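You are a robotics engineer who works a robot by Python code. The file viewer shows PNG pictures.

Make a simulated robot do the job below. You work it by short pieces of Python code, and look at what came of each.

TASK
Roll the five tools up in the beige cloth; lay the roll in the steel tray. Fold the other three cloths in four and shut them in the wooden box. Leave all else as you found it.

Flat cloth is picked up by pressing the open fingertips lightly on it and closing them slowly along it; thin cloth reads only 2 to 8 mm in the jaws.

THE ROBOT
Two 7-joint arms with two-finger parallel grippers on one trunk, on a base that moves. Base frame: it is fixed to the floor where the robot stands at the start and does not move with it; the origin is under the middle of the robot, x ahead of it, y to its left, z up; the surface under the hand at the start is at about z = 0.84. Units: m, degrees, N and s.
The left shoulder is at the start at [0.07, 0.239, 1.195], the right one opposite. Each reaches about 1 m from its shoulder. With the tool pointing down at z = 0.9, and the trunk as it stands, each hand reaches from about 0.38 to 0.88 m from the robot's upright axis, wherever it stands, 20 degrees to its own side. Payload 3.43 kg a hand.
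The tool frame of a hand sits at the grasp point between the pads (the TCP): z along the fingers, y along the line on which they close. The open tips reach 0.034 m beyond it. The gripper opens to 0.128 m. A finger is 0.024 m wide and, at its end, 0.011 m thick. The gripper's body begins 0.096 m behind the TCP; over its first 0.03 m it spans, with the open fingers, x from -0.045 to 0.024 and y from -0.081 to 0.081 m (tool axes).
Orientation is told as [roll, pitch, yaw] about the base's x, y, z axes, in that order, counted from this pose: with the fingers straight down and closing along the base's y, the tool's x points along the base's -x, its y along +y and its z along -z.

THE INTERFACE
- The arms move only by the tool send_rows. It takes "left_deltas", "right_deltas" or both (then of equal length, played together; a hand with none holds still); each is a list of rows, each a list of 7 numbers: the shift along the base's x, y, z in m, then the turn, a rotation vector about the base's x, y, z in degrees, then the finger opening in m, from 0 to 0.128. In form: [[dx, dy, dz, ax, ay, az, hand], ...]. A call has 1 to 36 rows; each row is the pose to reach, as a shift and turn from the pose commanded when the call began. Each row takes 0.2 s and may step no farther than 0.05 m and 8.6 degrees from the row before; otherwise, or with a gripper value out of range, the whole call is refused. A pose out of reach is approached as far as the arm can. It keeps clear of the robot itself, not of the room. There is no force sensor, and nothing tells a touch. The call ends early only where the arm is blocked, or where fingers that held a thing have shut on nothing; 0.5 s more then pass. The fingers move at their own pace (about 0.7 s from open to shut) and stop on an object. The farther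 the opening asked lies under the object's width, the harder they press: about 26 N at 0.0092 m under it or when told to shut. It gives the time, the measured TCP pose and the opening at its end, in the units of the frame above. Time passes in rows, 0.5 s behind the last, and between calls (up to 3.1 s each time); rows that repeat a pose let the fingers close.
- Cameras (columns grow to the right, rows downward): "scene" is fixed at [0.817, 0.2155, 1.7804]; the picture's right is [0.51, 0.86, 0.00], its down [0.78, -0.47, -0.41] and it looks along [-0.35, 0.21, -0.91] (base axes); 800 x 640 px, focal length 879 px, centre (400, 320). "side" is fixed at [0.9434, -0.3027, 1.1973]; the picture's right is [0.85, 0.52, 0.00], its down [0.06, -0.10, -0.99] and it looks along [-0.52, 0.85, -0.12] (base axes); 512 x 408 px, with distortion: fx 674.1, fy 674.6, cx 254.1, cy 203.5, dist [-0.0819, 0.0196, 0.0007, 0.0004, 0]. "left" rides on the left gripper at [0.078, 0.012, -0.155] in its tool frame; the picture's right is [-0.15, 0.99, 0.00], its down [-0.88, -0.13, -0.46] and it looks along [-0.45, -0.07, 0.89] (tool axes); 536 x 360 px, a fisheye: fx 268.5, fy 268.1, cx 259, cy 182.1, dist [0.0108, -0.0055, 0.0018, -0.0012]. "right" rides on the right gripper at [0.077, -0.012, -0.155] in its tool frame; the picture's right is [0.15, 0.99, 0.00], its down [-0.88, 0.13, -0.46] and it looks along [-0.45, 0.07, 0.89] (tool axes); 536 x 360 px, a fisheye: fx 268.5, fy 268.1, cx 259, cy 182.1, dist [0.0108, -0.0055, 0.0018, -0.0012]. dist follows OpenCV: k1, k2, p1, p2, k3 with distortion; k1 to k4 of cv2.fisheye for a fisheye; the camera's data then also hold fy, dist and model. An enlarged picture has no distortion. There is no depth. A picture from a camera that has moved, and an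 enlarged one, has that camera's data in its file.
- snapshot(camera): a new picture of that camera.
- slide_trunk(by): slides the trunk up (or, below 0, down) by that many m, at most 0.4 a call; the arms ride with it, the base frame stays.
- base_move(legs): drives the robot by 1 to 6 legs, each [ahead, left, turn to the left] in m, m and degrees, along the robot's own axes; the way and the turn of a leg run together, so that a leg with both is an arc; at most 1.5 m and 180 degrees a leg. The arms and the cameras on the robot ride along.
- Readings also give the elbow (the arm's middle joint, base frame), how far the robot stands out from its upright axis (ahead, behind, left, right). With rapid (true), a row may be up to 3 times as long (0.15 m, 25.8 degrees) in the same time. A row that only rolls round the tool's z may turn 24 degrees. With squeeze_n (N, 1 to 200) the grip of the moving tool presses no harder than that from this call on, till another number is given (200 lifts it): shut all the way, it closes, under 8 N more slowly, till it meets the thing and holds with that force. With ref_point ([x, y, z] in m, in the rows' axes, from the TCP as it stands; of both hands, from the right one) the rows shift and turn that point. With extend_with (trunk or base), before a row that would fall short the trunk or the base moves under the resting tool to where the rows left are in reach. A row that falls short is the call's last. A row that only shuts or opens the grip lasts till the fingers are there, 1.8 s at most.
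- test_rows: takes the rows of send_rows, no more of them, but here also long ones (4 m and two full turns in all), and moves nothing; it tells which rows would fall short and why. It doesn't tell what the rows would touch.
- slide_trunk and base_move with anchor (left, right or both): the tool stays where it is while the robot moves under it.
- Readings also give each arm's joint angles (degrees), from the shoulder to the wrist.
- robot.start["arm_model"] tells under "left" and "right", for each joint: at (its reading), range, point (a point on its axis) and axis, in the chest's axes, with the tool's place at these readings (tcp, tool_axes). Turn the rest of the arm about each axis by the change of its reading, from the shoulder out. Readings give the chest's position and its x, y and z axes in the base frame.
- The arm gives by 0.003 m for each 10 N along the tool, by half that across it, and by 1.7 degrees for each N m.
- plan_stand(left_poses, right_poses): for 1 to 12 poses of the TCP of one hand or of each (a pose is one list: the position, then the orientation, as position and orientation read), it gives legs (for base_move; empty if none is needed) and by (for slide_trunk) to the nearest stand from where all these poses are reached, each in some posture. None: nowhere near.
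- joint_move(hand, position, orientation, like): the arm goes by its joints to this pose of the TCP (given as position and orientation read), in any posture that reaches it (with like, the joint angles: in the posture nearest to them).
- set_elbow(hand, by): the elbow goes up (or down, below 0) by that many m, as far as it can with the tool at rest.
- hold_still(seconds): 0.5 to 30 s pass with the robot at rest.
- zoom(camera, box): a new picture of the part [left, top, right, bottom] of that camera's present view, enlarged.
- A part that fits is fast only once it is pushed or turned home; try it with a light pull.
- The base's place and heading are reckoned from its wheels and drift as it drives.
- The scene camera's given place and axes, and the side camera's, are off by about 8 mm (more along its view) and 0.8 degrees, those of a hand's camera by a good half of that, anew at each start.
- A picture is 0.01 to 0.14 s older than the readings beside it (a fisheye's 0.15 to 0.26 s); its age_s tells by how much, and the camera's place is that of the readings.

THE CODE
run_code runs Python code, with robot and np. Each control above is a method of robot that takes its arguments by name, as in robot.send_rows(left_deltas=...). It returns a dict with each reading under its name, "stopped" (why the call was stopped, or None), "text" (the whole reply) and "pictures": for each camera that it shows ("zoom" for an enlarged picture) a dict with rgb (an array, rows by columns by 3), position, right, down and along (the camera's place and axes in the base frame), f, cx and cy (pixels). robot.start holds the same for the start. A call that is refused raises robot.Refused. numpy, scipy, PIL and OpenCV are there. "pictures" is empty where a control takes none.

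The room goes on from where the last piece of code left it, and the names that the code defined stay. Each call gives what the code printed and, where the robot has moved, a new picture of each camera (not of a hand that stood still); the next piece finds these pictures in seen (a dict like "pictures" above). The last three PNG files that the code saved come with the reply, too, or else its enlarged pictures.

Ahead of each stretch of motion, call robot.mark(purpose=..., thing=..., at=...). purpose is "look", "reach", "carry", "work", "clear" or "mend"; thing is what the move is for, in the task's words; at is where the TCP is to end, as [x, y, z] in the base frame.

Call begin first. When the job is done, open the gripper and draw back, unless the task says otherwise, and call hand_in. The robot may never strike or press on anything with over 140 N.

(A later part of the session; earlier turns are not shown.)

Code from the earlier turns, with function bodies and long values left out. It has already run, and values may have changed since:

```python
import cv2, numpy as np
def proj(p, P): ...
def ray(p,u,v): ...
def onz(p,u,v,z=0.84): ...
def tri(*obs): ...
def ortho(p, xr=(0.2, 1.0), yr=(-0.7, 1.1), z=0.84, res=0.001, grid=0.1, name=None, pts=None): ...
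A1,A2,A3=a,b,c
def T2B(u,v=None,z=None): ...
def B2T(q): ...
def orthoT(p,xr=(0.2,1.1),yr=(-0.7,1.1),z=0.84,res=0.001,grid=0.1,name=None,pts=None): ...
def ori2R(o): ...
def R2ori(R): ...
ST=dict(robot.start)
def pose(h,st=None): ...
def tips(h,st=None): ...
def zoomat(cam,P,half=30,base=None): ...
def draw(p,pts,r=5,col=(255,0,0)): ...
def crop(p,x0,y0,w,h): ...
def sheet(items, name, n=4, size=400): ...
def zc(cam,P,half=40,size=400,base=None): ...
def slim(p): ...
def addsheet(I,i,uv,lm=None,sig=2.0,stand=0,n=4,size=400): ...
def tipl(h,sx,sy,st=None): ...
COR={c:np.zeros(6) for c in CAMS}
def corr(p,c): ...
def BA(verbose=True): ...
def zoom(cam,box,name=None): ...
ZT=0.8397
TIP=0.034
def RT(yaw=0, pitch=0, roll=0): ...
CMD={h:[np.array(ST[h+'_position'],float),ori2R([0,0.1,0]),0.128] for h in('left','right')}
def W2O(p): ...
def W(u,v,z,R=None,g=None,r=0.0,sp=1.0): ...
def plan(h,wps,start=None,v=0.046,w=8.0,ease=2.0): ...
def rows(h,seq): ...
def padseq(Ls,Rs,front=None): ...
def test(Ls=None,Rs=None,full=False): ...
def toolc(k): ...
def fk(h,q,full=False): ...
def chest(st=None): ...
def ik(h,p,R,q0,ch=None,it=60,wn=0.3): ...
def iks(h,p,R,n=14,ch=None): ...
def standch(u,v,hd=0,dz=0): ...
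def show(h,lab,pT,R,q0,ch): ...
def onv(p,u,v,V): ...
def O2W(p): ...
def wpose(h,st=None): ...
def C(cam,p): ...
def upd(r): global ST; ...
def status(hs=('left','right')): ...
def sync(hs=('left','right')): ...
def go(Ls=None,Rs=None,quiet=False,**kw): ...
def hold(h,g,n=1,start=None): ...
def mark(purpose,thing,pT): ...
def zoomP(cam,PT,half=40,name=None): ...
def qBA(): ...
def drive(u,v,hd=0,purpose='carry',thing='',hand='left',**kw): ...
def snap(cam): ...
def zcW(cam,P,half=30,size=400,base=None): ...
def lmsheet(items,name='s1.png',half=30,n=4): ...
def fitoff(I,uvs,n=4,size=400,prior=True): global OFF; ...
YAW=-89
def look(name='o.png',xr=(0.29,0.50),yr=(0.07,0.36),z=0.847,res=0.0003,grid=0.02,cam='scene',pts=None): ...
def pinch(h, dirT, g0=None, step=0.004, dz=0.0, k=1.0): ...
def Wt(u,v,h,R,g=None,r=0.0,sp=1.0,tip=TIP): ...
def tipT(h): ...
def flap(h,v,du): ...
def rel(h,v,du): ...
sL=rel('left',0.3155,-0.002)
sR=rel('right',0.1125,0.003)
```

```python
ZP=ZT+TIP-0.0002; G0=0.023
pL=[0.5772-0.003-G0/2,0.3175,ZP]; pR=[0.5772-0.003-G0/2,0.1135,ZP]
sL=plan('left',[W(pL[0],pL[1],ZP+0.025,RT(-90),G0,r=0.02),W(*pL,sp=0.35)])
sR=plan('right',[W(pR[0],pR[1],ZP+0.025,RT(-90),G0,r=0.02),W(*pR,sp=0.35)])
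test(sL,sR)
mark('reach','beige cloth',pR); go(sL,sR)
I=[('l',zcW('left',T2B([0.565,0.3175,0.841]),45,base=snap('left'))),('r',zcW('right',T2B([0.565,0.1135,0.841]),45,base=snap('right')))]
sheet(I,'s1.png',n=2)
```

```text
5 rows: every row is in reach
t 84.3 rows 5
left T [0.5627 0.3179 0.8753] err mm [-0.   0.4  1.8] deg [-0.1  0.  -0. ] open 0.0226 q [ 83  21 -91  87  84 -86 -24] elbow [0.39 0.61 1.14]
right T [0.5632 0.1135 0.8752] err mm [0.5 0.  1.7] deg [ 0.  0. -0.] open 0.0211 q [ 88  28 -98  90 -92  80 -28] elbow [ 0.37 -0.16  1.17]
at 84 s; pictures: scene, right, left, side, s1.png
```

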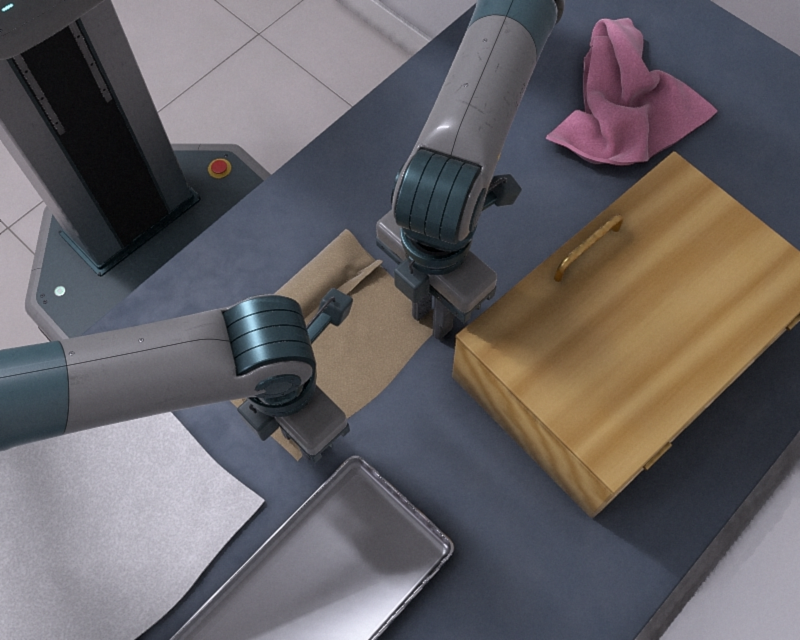

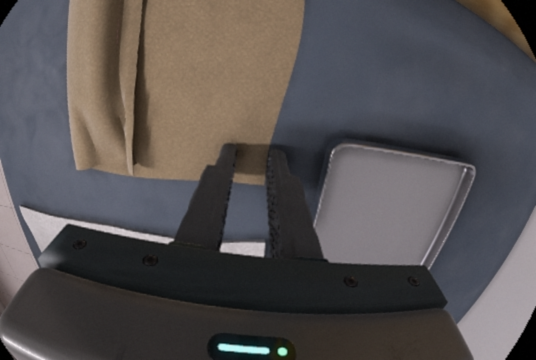

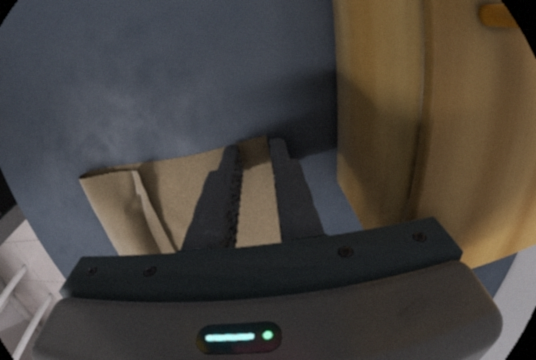

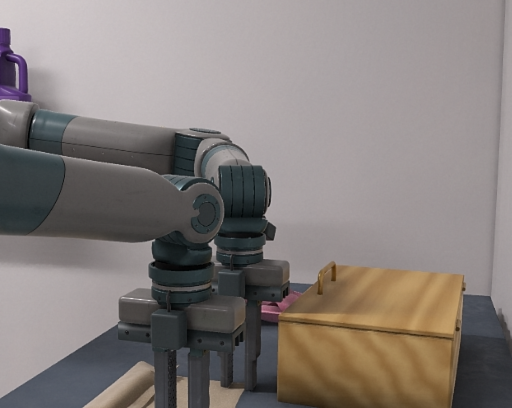

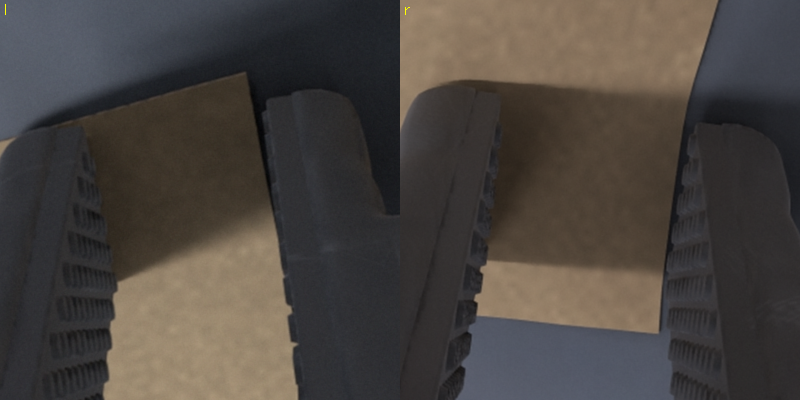

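```python
mark('reach','beige cloth',[0.553,0.1135,0.875])
go(pinch('left',(-1,0)),pinch('right',(-1,0)))
I=[('l',zcW('left',T2B([0.553,0.3175,0.841]),45,base=snap('left'))),('r',zcW('right',T2B([0.553,0.1235,0.841]),45,base=snap('right')))]
sheet(I,'s1.png',n=2)
```

```text
t 86.4 rows 7
left T [0.5535 0.3179 0.8753] err mm [0.8 0.4 1.8] deg [0.3 0.  0.1] open 0.0018 q [ 83  21 -91  89  83 -86 -22] elbow [0.39 0.61 1.14]
right T [0.5539 0.1137 0.8752] err mm [1.2 0.2 1.7] deg [-0.  -0.2 -0.1] open 0.0018 q [ 88  29 -98  92 -93  80 -26] elbow [ 0.37 -0.17  1.17]
at 86 s; pictures: scene, right, left, side, s1.png
```

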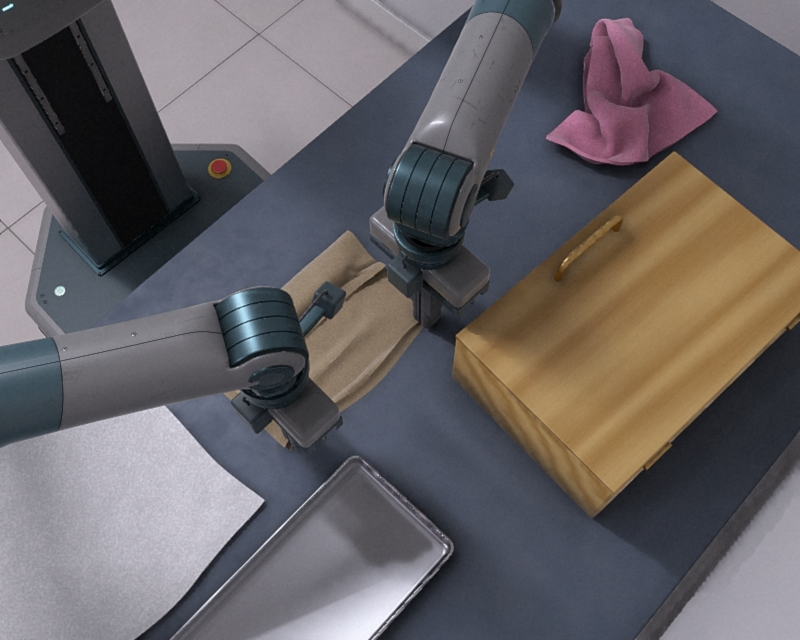

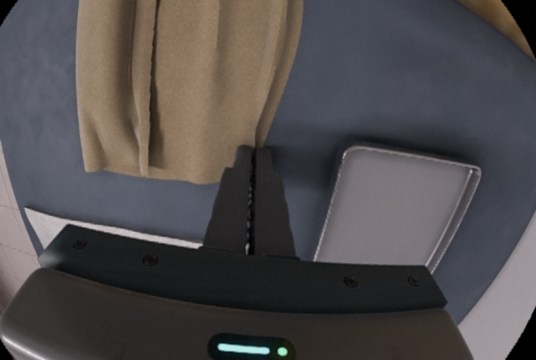

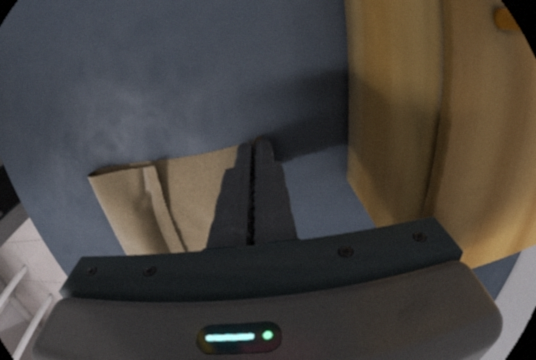

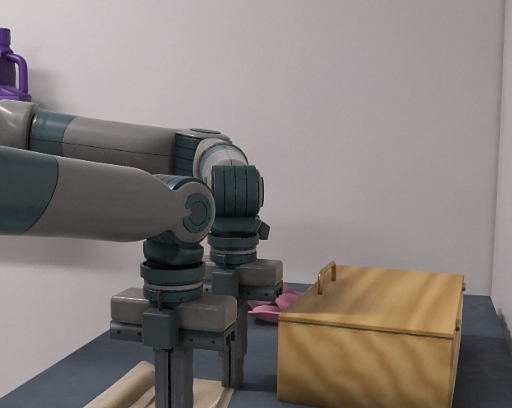

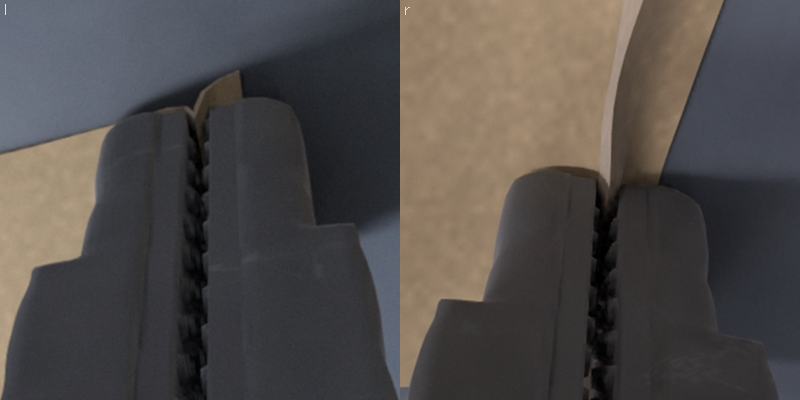

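```python
arc=[(0.546,0.018,-2),(0.522,0.042,-6),(0.482,0.054,-11),(0.442,0.052,-16),(0.415,0.038,-20),(0.402,0.022,-22)]
def flap2(h,v,du,arc): return plan(h,[Wt(u+du,v,hh,RT(-90,pt),0.0,r=0.015) for u,hh,pt in arc],v=0.016,w=4.5)
sL=flap2('left',0.3180,-0.002,arc); sR=flap2('right',0.1130,0.002,arc)
r=test(sL,sR)
if 'every row' in r['text']:
    mark('work','beige cloth',B2T(sR[-1][0])); go(sL,sR)
    z1=zoom('scene',[190,210,400,400],'z1')
    z=zoom('right',[190,0,370,200],'z2'); z=zoom('left',[210,90,360,200],'z3')
```

```text
15 rows: every row is in reach
t 90.1 rows 15
left T [0.3872 0.3183 0.8937] err mm [-0.1  0.3  0.5] deg [-0.1  0.1  0.1] open 0.0018 q [ 83  26 -97 135  58 -95  20] elbow [0.38 0.65 1.14]
right T [0.3917 0.1131 0.8929] err mm [ 0.4  0.1 -0.3] deg [ 0.   0.1 -0.1] open 0.0018 q [  88   36 -103  139 -124   87   16] elbow [ 0.35 -0.22  1.17]
at 90 s; pictures: scene, right, left, side, z1.png, z2.png, z3.png
```

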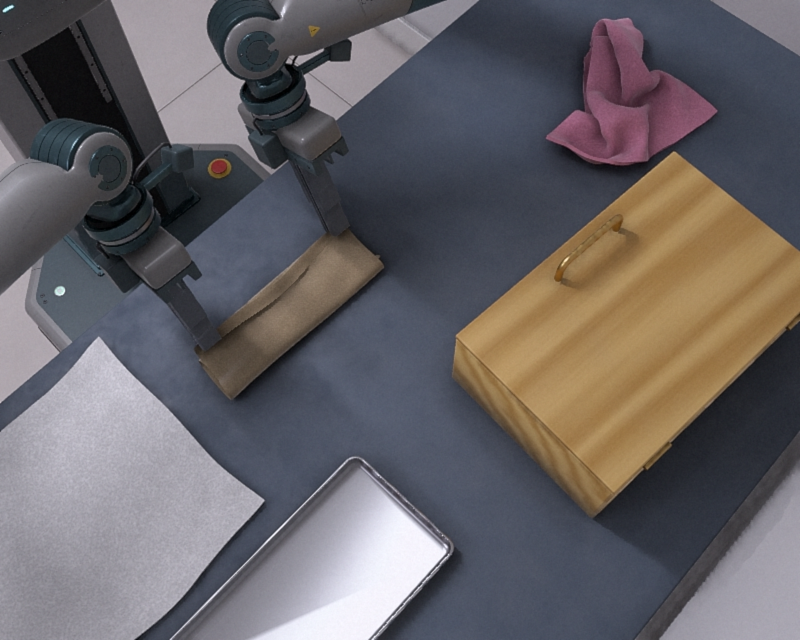

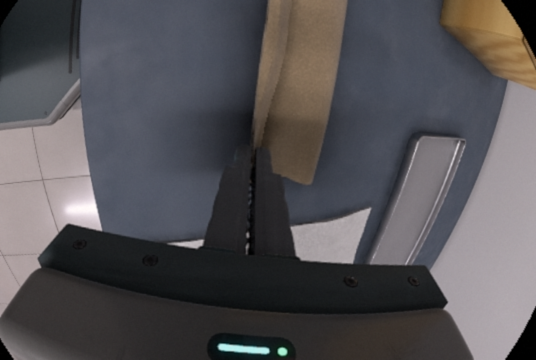

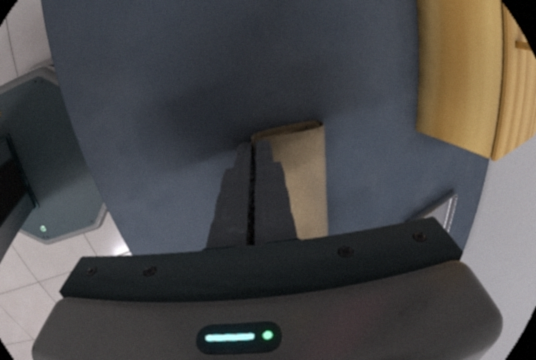

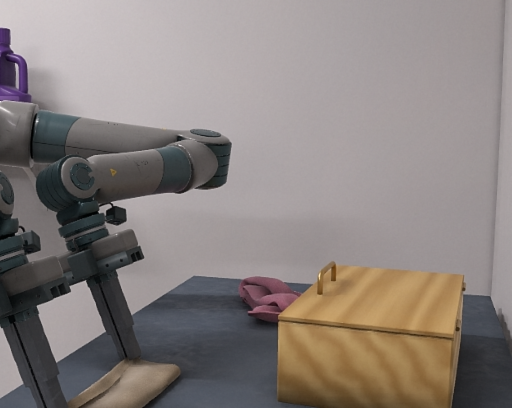

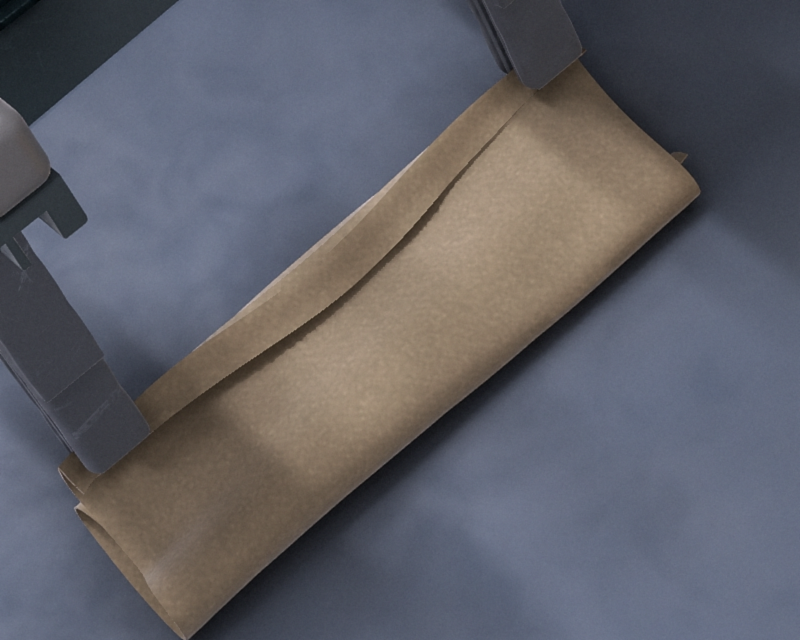

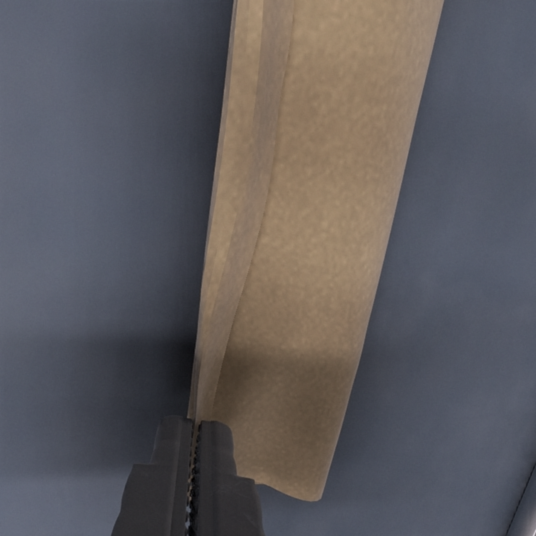

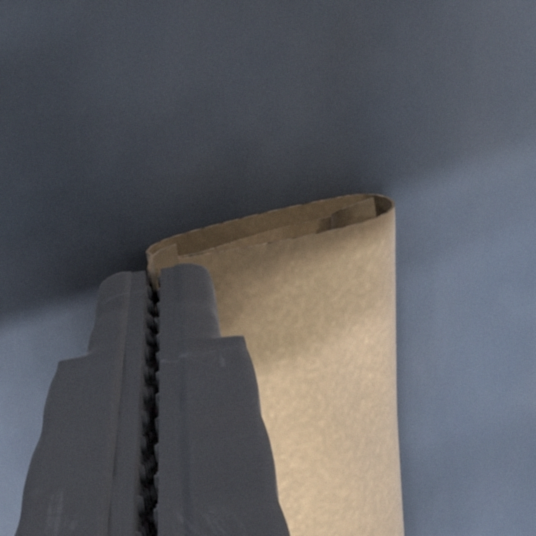

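```python
look('o1.png',xr=(0.36,0.50),z=0.85,res=0.0003)
z2=zoom('side',[55,345,195,408],'z2')
z3=zoom('scene',[190,340,250,405],'z3')
```

```text
at 90 s; pictures: o1.png, z2.png, z3.png
```

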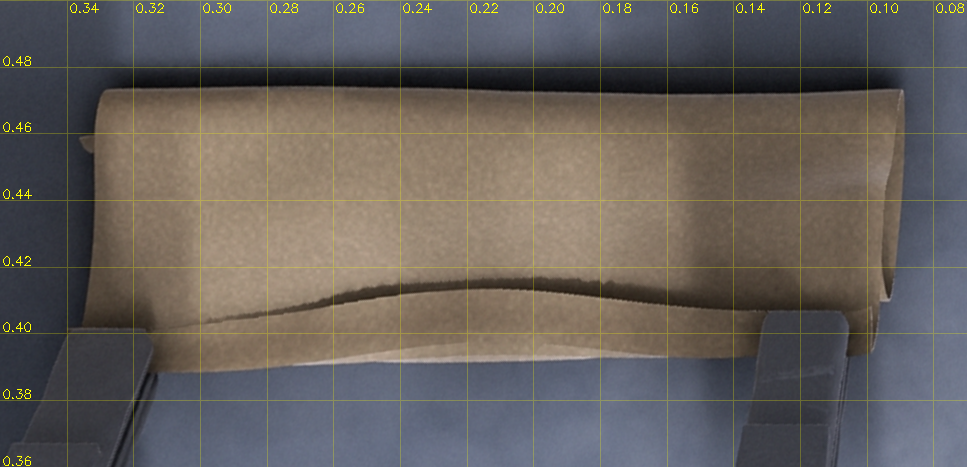

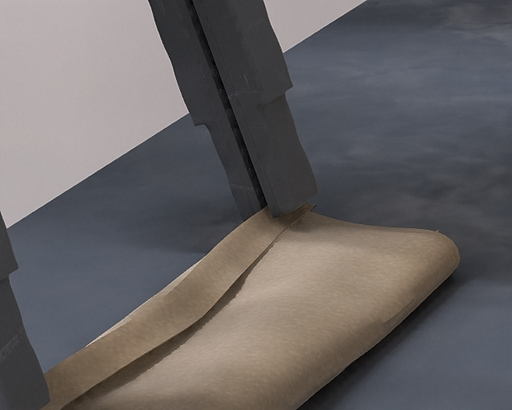

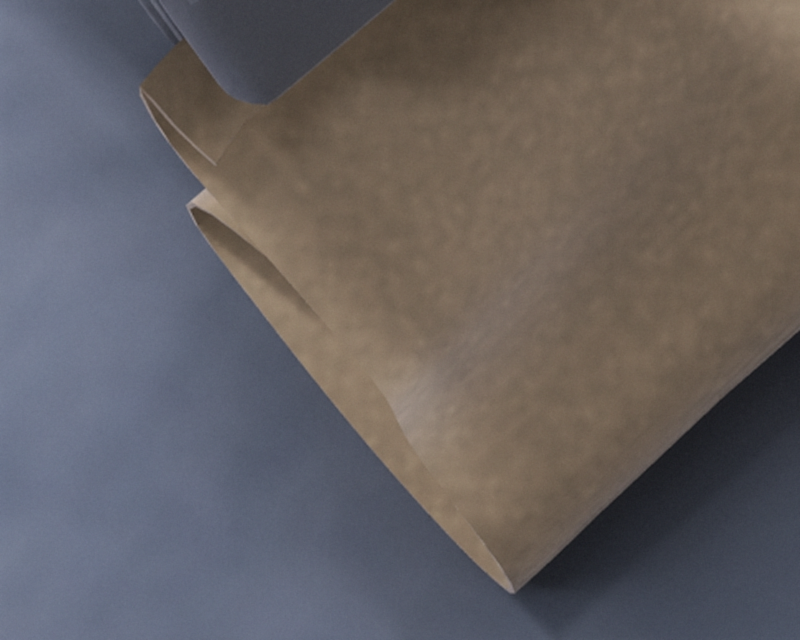

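```python
arc=[(0.388,0.017,-20),(0.377,0.010,-17)]
sL=[x for x in plan('left',[Wt(u-0.002,0.3185,hh,RT(-90,pt),0.0,r=0.01) for u,hh,pt in arc],v=0.007,w=4.5)]
sR=[x for x in plan('right',[Wt(u+0.002,0.1125,hh,RT(-90,pt),0.0,r=0.01) for u,hh,pt in arc],v=0.007,w=4.5)]
r=test(sL,sR)
if 'every row' in r['text']:
    mark('work','beige cloth',B2T(sR[-1][0])); go(sL,sR)
    look('o1.png',xr=(0.35,0.49),z=0.85,res=0.0003)
    z2=zoom('side',[35,345,195,408],'z2'); z=zoom('left',[230,100,350,190],'z3')
```

```text
6 rows: every row is in reach
t 91.9 rows 6
left T [0.365  0.3191 0.8824] err mm [-0.   0.6  0.2] deg [0.1 0.2 0.1] open 0.0018 q [ 82  26 -97 135  61 -94  20] elbow [0.38 0.65 1.13]
right T [0.369  0.1128 0.8818] err mm [-0.   0.3 -0.4] deg [-0.1 -0.2 -0. ] open 0.0018 q [  87   36 -104  139 -120   86   16] elbow [ 0.35 -0.22  1.16]
at 92 s; pictures: scene, right, left, side, o1.png, z2.png, z3.png
```

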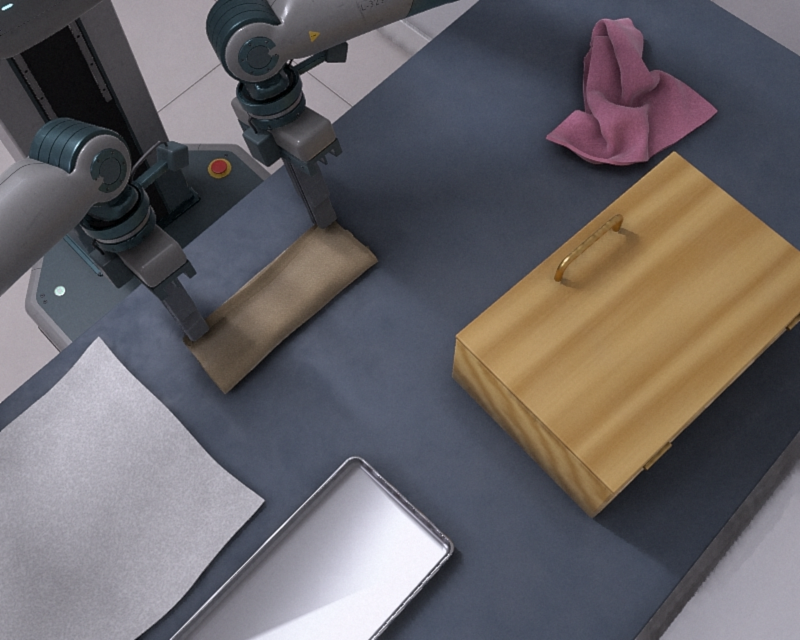

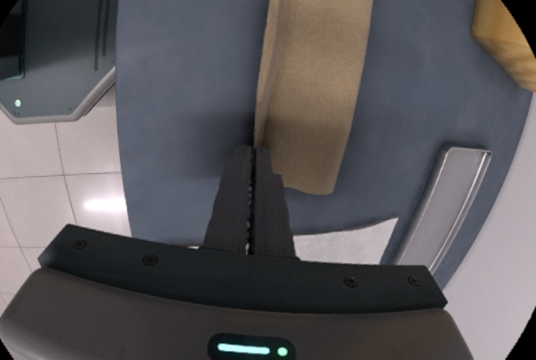

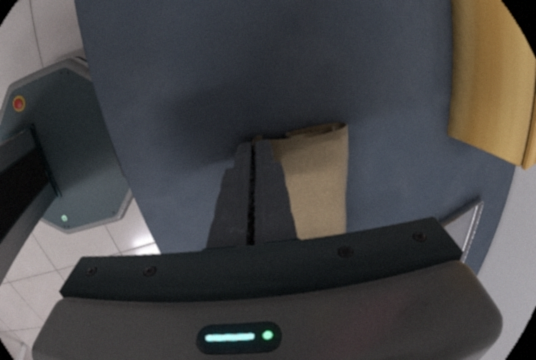

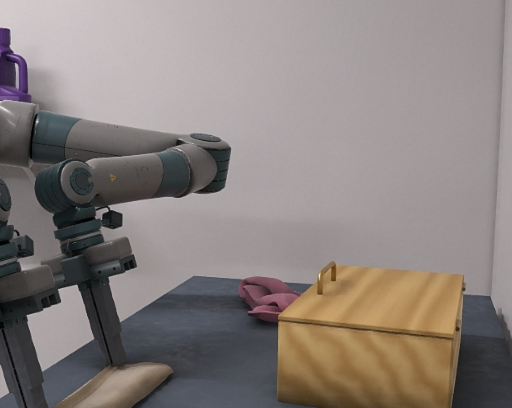

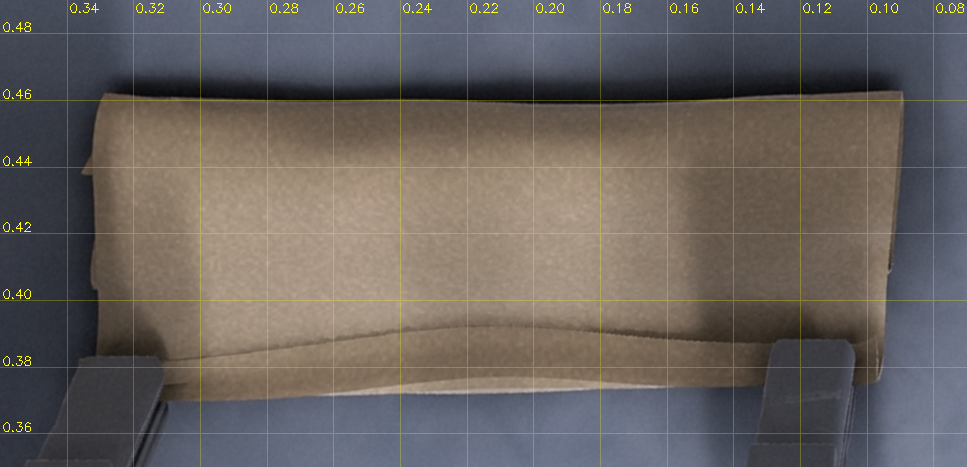

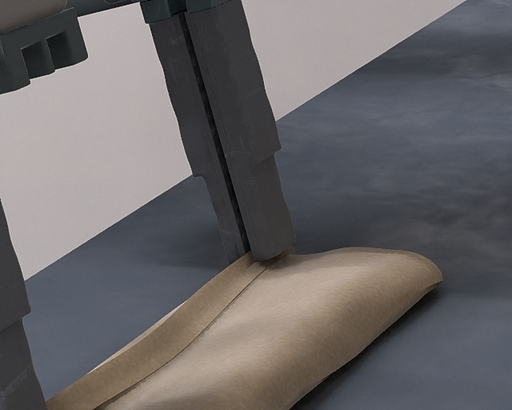

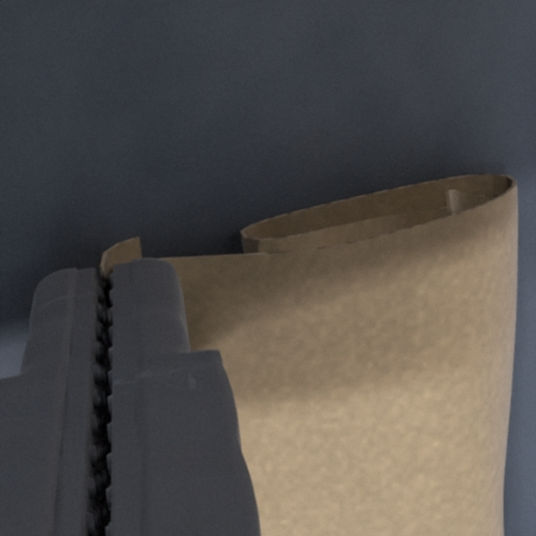

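```python
sL=hold('left',0.024,2); sL+=plan('left',[Wt(0.362,0.325,0.04,RT(-90,-14),0.024,r=0.025,sp=0.5),Wt(0.43,0.52,0.14,RT(-90),0.04)],start=sL[-1])
sR=hold('right',0.024,2); sR+=plan('right',[Wt(0.368,0.108,0.04,RT(-90,-14),0.024,r=0.025,sp=0.5),Wt(0.425,0.16,0.075,RT(-90),0.066,sp=0.5)],start=sR[-1])
r=test(sL,sR)
if 'every row' in r['text']:
    mark('clear','beige cloth',B2T(sR[-1][0])); go(sL,sR)
    look('o1.png',xr=(0.34,0.49),z=0.848,res=0.0003,cam='right')
    z2=zoom('side',[35,345,195,408],'z2'); z=zoom('scene',[180,200,400,400],'z3')
```

```text
11 rows: every row is in reach
t 96.2 rows 11
left T [0.4303 0.5198 1.0132] err mm [ 0.3 -0.2 -0.5] deg [ 0.1 -0.  -0.1] open 0.0397 q [ 95  54 -86 120  96 -95 -23] elbow [0.26 0.81 1.22]
right T [0.425  0.1595 0.9479] err mm [ 0.  -0.5 -0.8] deg [-0.2 -0.2 -0. ] open 0.067 q [ 94  30 -96 117 -89  85  -3] elbow [ 0.37 -0.17  1.21]
at 96 s; pictures: scene, right, left, side, o1.png, z2.png, z3.png
```

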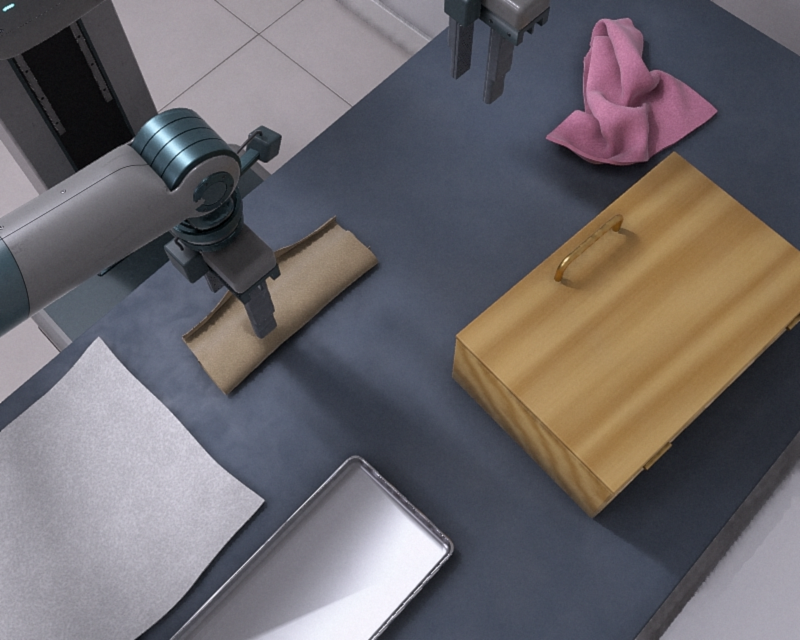

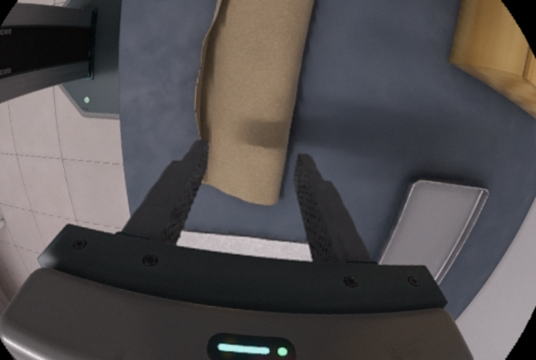

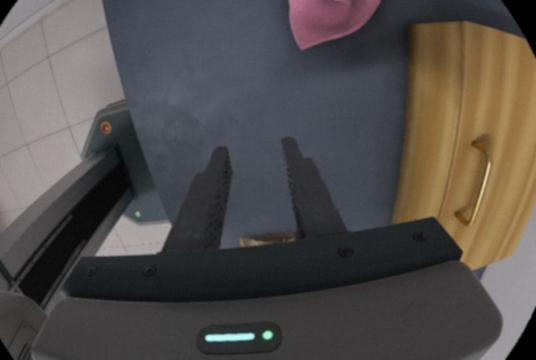

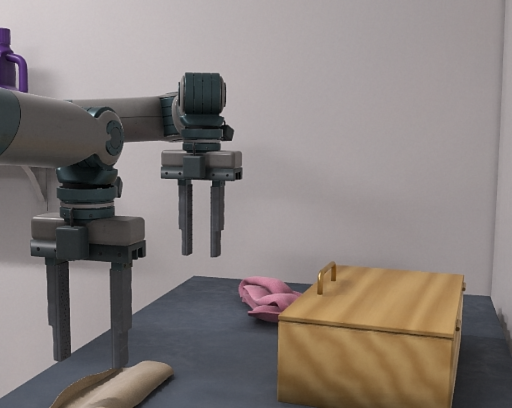

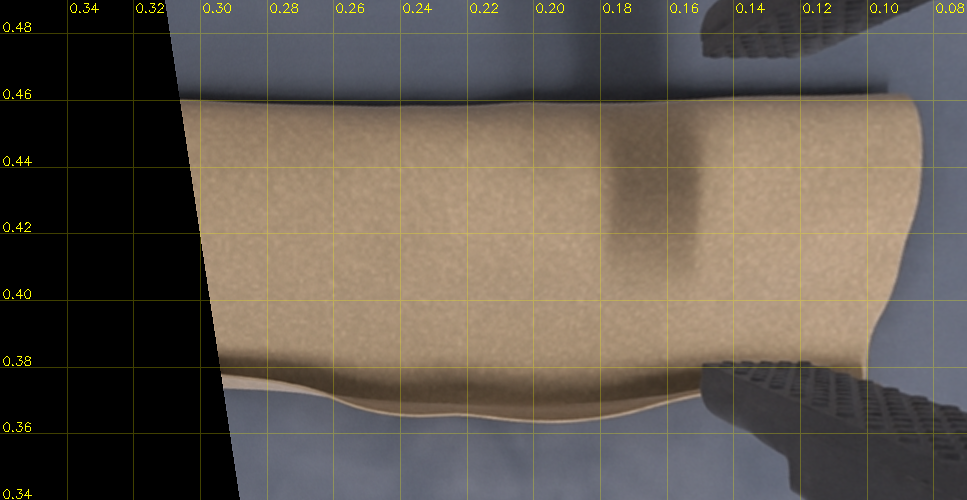

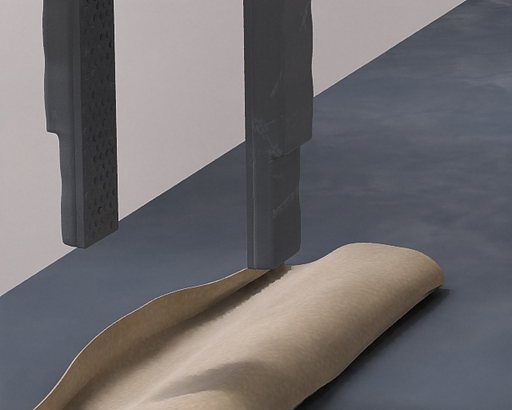

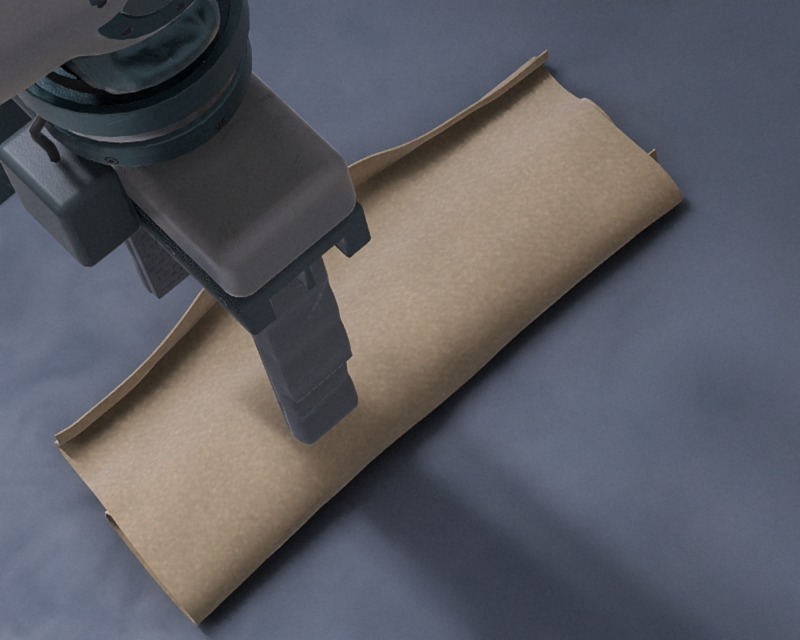

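```python
s=plan('right',[Wt(0.431,0.2135,0.04,RT(-90),0.067,r=0.025),Wt(0.431,0.2135,0.003,RT(-90),0.067,sp=0.35)])
test(None,s)
mark('reach','roll',B2T(s[-1][0])); go(None,s)
go(None,hold('right',0.034,8),squeeze_n=15)
z2=zoom('side',[35,345,195,408],'z2'); z=zoom('scene',[180,200,400,400],'z3'); z=zoom('right',[160,0,350,200],'z1')
```

```text
6 rows: every row is in reach
t 97.8 rows 6
right T [0.4311 0.2134 0.8767] err mm [ 0.1 -0.1  0. ] deg [-0.3 -0.1 -0. ] open 0.067 q [ 87  22 -99 111 -96  82   0] elbow [ 0.39 -0.12  1.17]
!! stopped in row 8 (right hand): the held thing left the tool; the commanded pose is now the measured one t: 100.9
left_position: [0.2811, 0.6129, 1.0137]
left_orientation: [0.0, 0.0, -75.1]
left_opening: 0.0397
left_joint angles: [95.0, 53.4, -86.1, 119.7, 96.3, -95.4, -23.3]
left_elbow: [0.044, 0.853, 1.217]
right_position: [0.362, 0.3171, 0.8763]
right_orientation: [-0.1, -0.3, -75.0]
right_opening: 0.032
right_joint angles: [87.3, 21.7, -98.8, 110.5, -95.9, 82.0, -0.7]
right_elbow: [0.409, -0.014, 1.166]
right joints allow a turn about the tool's z of: [170.0, -170.0]
trunk travel left (down, up): [-0.671, 0.269]
robot x, y, heading: [-0.1508, 0.2185, 15.1]
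stands out: [0.58, 0.3, 0.64, 0.43]
chest position: [-0.1448, 0.2204, 1.1902]
chest axes: [[0.9664, 0.2572, -0.0041], [-0.2572, 0.9664, -0.001], [0.0037, 0.002, 1.0]]
stopped in row 8 (right hand): the held thing left the tool; the commanded pose is now the measured one
right T [0.4315 0.2131 0.8763] err mm [ 0.5 -0.4 -0.4] deg [-0.3  0.1 -0. ] open 0.032 q [ 87  22 -99 110 -96  82  -1] elbow [ 0.39 -0.12  1.17]
Traceback (most recent call last):
  File "code47", line 5, in <module>
    go(None,hold('right',0.034,8),squeeze_n=15)
    ~~^^^^^^^^^^^^^^^^^^^^^^^^^^^^^^^^^^^^^^^^^
  File "code17", line 34, in go
    print('!!',r['stopped'],r['text']); status(hs); raise RuntimeError('stopped')
                                                    ^^^^^^^^^^^^^^^^^^^^^^^^^^^^^
RuntimeError: stopped
at 101 s; pictures: scene, right, side
```

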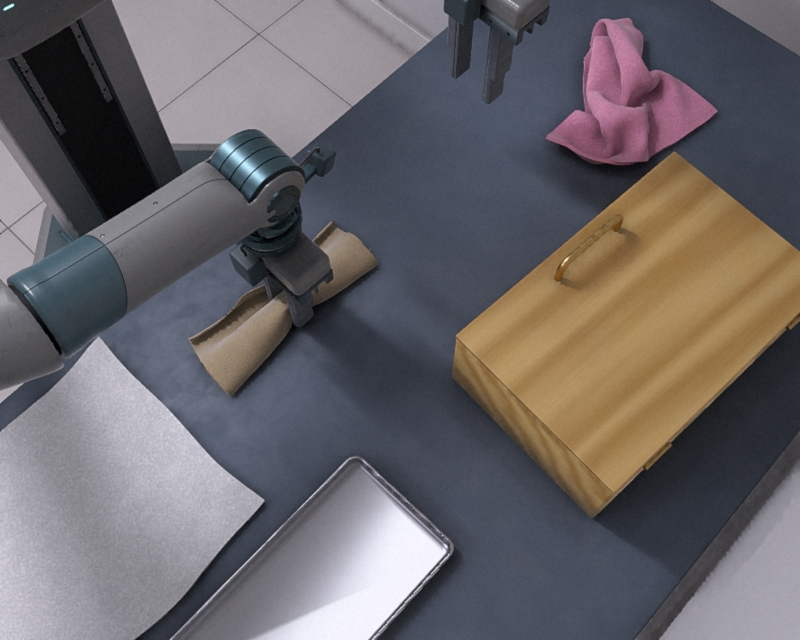

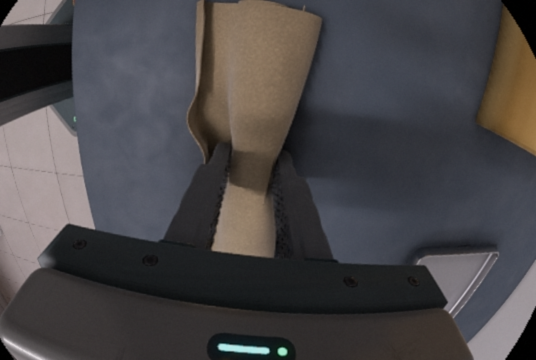

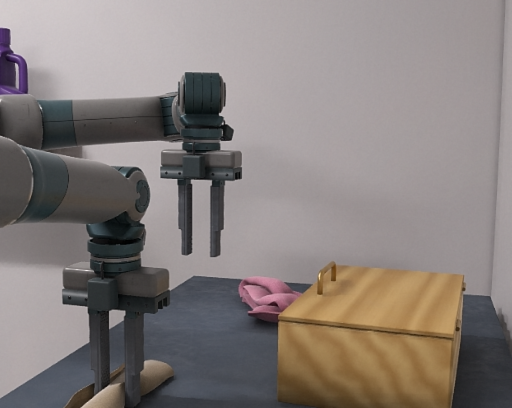

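```python
sync(['right']); CMD['right'][2]=0.034
z2=zoom('side',[45,345,195,408],'z2'); z=zoom('scene',[180,200,400,400],'z3'); z=zoom('right',[160,0,350,230],'z1')
```

```text
at 102 s; pictures: z2.png, z3.png, z1.png
```

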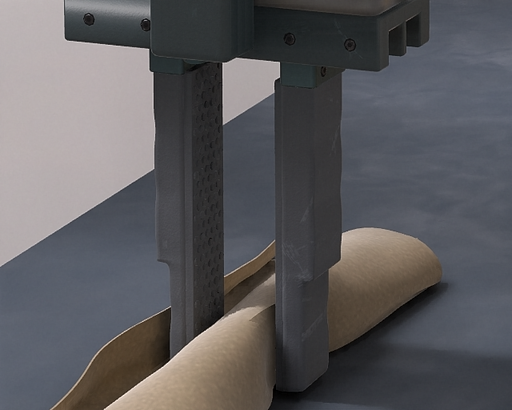

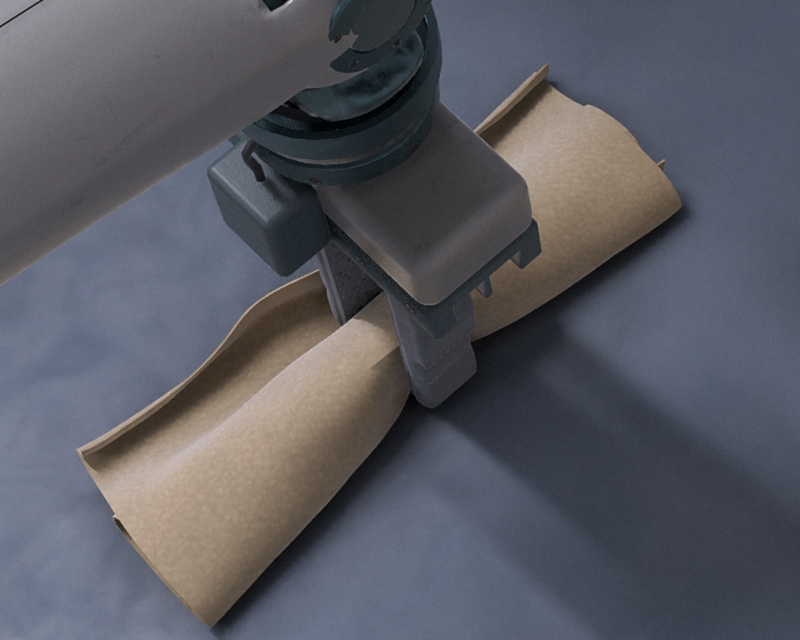

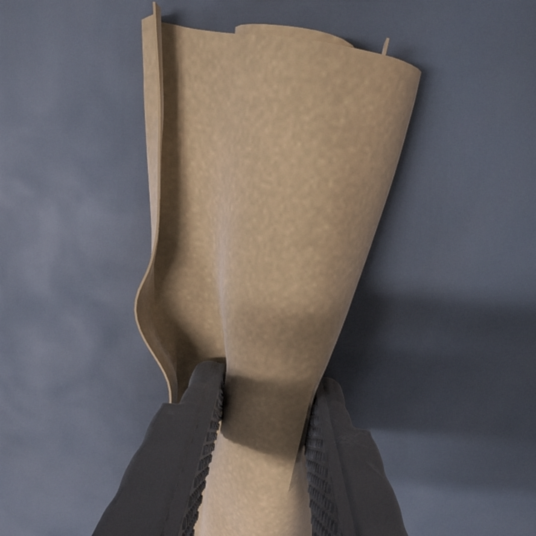

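```python
def go(Ls=None,Rs=None,quiet=False,soft=False,**kw):
    Ls,Rs=padseq(Ls,Rs); n=len(Ls or Rs); k=int(np.ceil(n/36)); m=int(np.ceil(n/k)); hs=[h for h,s in(('left',Ls),('right',Rs)) if s]
    for i in range(0,n,m):
        a={}
        if Ls: a['left_deltas']=rows('left',Ls[i:i+m])
        if Rs: a['right_deltas']=rows('right',Rs[i:i+m])
        r=robot.send_rows(**a,**kw); upd(r)
        if Ls: CMD['left']=list(Ls[i:i+m][-1])
        if Rs: CMD['right']=list(Rs[i:i+m][-1])
        if r['stopped'] or 'short' in r['text']:
            print('!!',r['stopped'],[l for l in r['text'].split('\n') if 'short' in l]); status(hs)
            if 'measured one' in r['text']: sync(hs)
            if soft: return r
            raise RuntimeError('stopped')
    if not quiet: print('t',ST['t'],'rows',n); status(hs)
    return r
mark('reach','roll',B2T(CMD['right'][0])); go(None,hold('right',0.016,3),squeeze_n=12,soft=True)
g=ST['right_opening']; print(g)
if 0.02<g<0.04:
    s=plan('right',[Wt(0.434,0.2135,0.03,RT(-90,-4),0.016,r=0.02,sp=0.6),Wt(0.46,0.19,0.065,RT(-90,-15),0.016)],v=0.02,w=5)
    mark('carry','roll',B2T(s[-1][0])); go(None,s,soft=True)
z2=zoom('side',[45,300,215,408],'z2'); z=zoom('scene',[180,200,420,440],'z3'); z=zoom('right',[160,0,350,230],'z1')
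```

```text
t 103.5 rows 3
right T [0.4313 0.2128 0.8766] err mm [-0.2 -0.4  0.3] deg [ 0.1 -0.  -0. ] open 0.0235 q [ 87  22 -99 111 -96  82  -1] elbow [ 0.39 -0.12  1.17]
0.0235
t 105.5 rows 7
right T [0.4515 0.19   0.9372] err mm [ 0.3 -0.  -0.3] deg [-0.1 -0.1 -0. ] open 0.0211 q [  93   26  -98  121 -106   84    7] elbow [ 0.38 -0.15  1.21]
at 107 s; pictures: scene, right, side, z2.png, z3.png, z1.png
```

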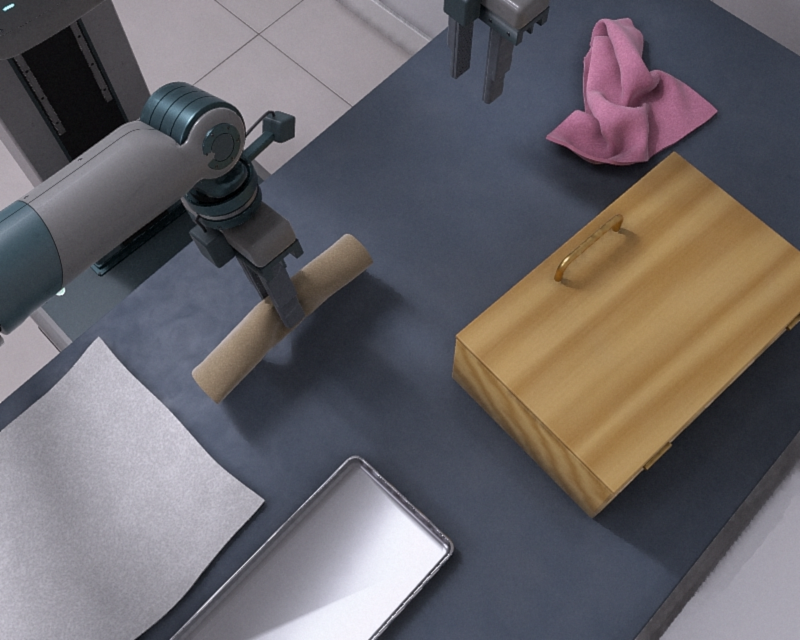

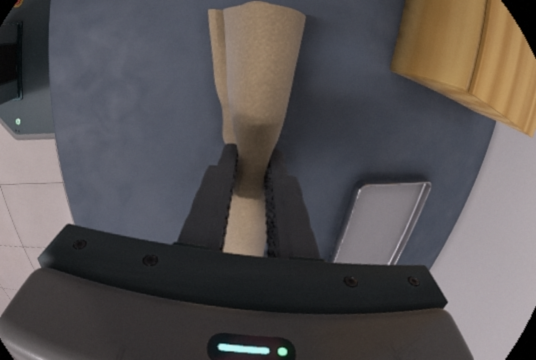

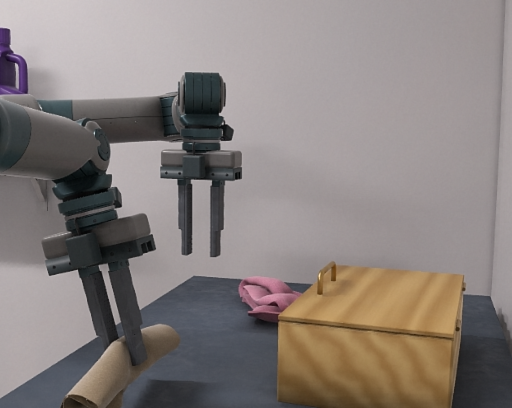

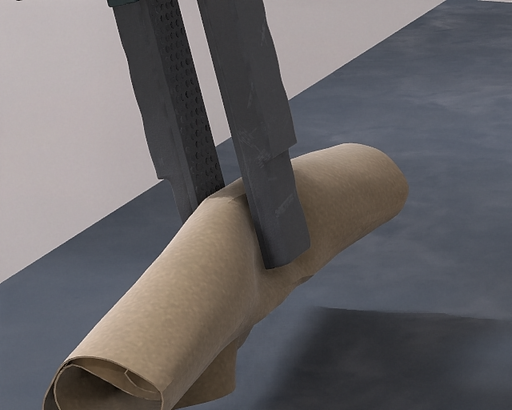

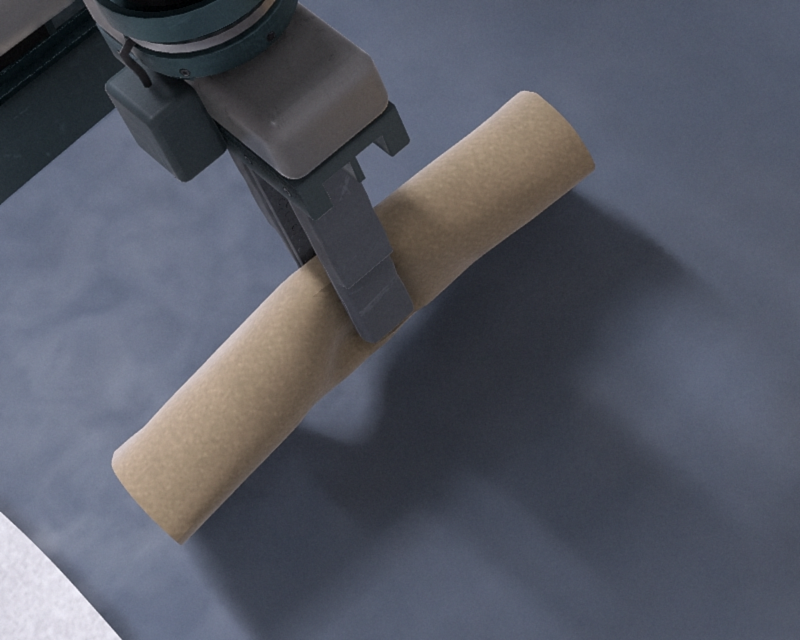

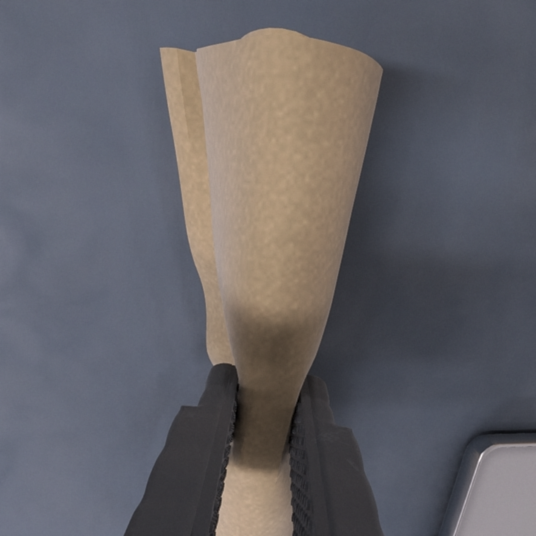

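```python
zs=zoom('scene',[325,440,470,580]); zr_=zoom('right',[335,165,450,265])
zl_=zoom('left',[200,215,330,260],'z1')
sheet([('scene',crop(zs,0,0,800,640)),('right',zr_)],'s1.png',n=2,size=800)
```

```text
at 111 s; pictures: z1.png, s1.png
```

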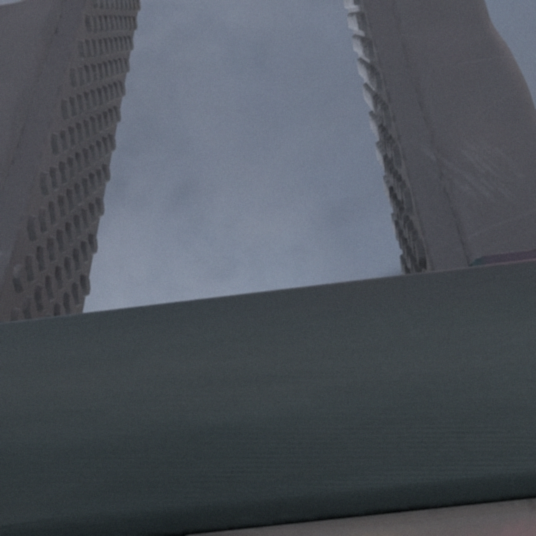

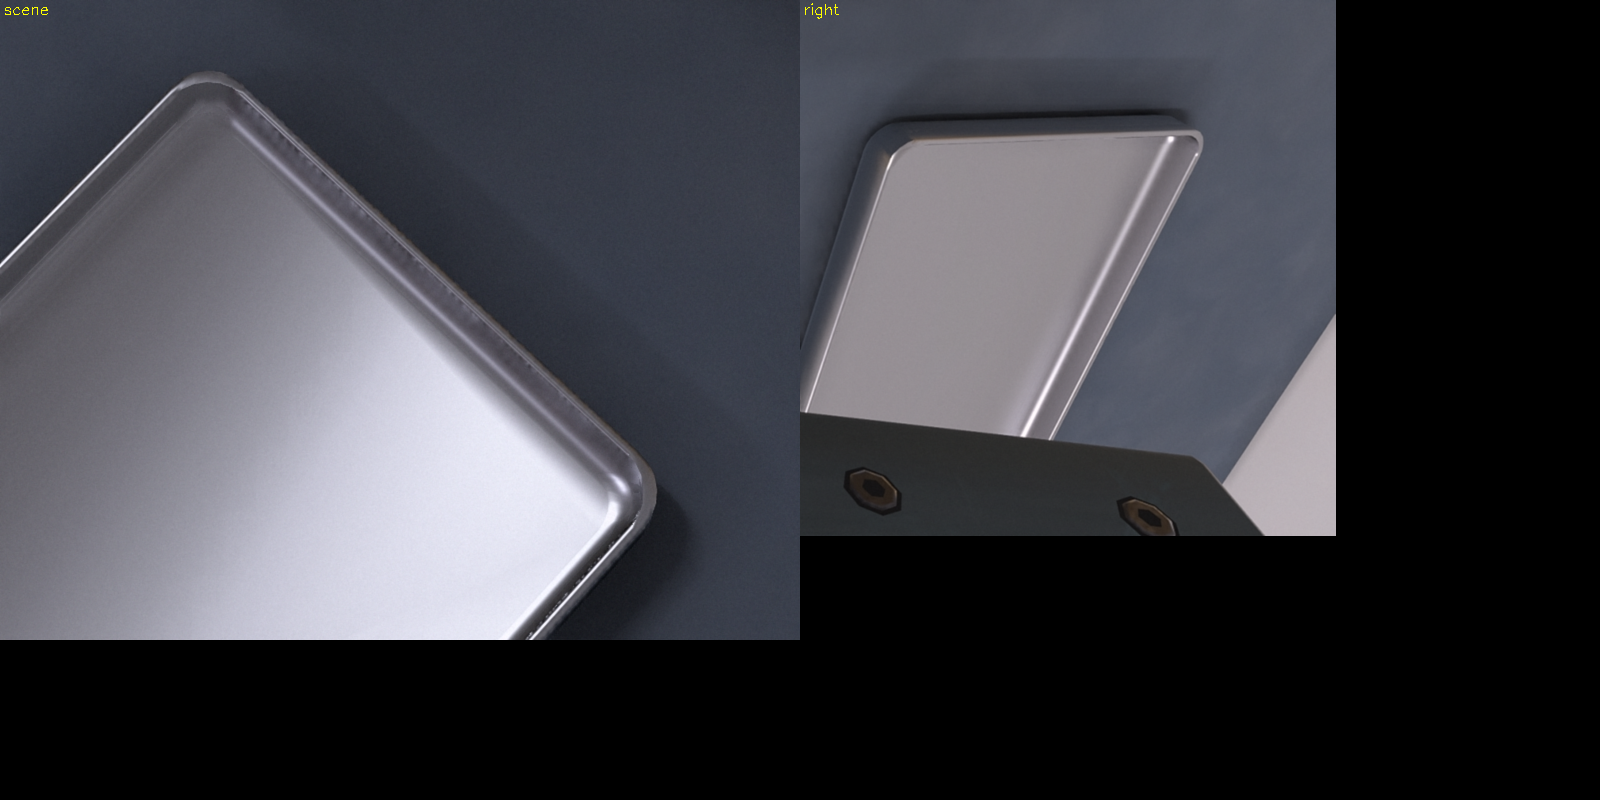

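```python
for a,b in [((210,77),(97,147)),((648,492),(399,137))]:
    X,e=tri((zs,*a),(zr_,*b)); print(B2T(X),e)
for px in [(207,415),(222,527),(476,370),(465,495)]: pass
A2c=C('right',A2) if False else corr(A2,COR['right'])
for px in [(186,412),(214,525),(483,370),(473,492)]: print(B2T(onz(A2c,*px,0.855)))
print(ST['right_opening'], tipT('right'))
```

```text
[0.6198 0.1421 0.8541] [0.0011, 0.0011]
[0.7607 0.1469 0.8549] [0.0, 0.0]
[ 0.6289 -0.1682  0.855 ]
[ 0.7745 -0.1631  0.855 ]
[0.6203 0.1441 0.855 ]
[0.7644 0.1517 0.855 ]
0.0211 [0.4604 0.1899 0.0647]
at 111 s; pictures: none, as the robot has not moved
```

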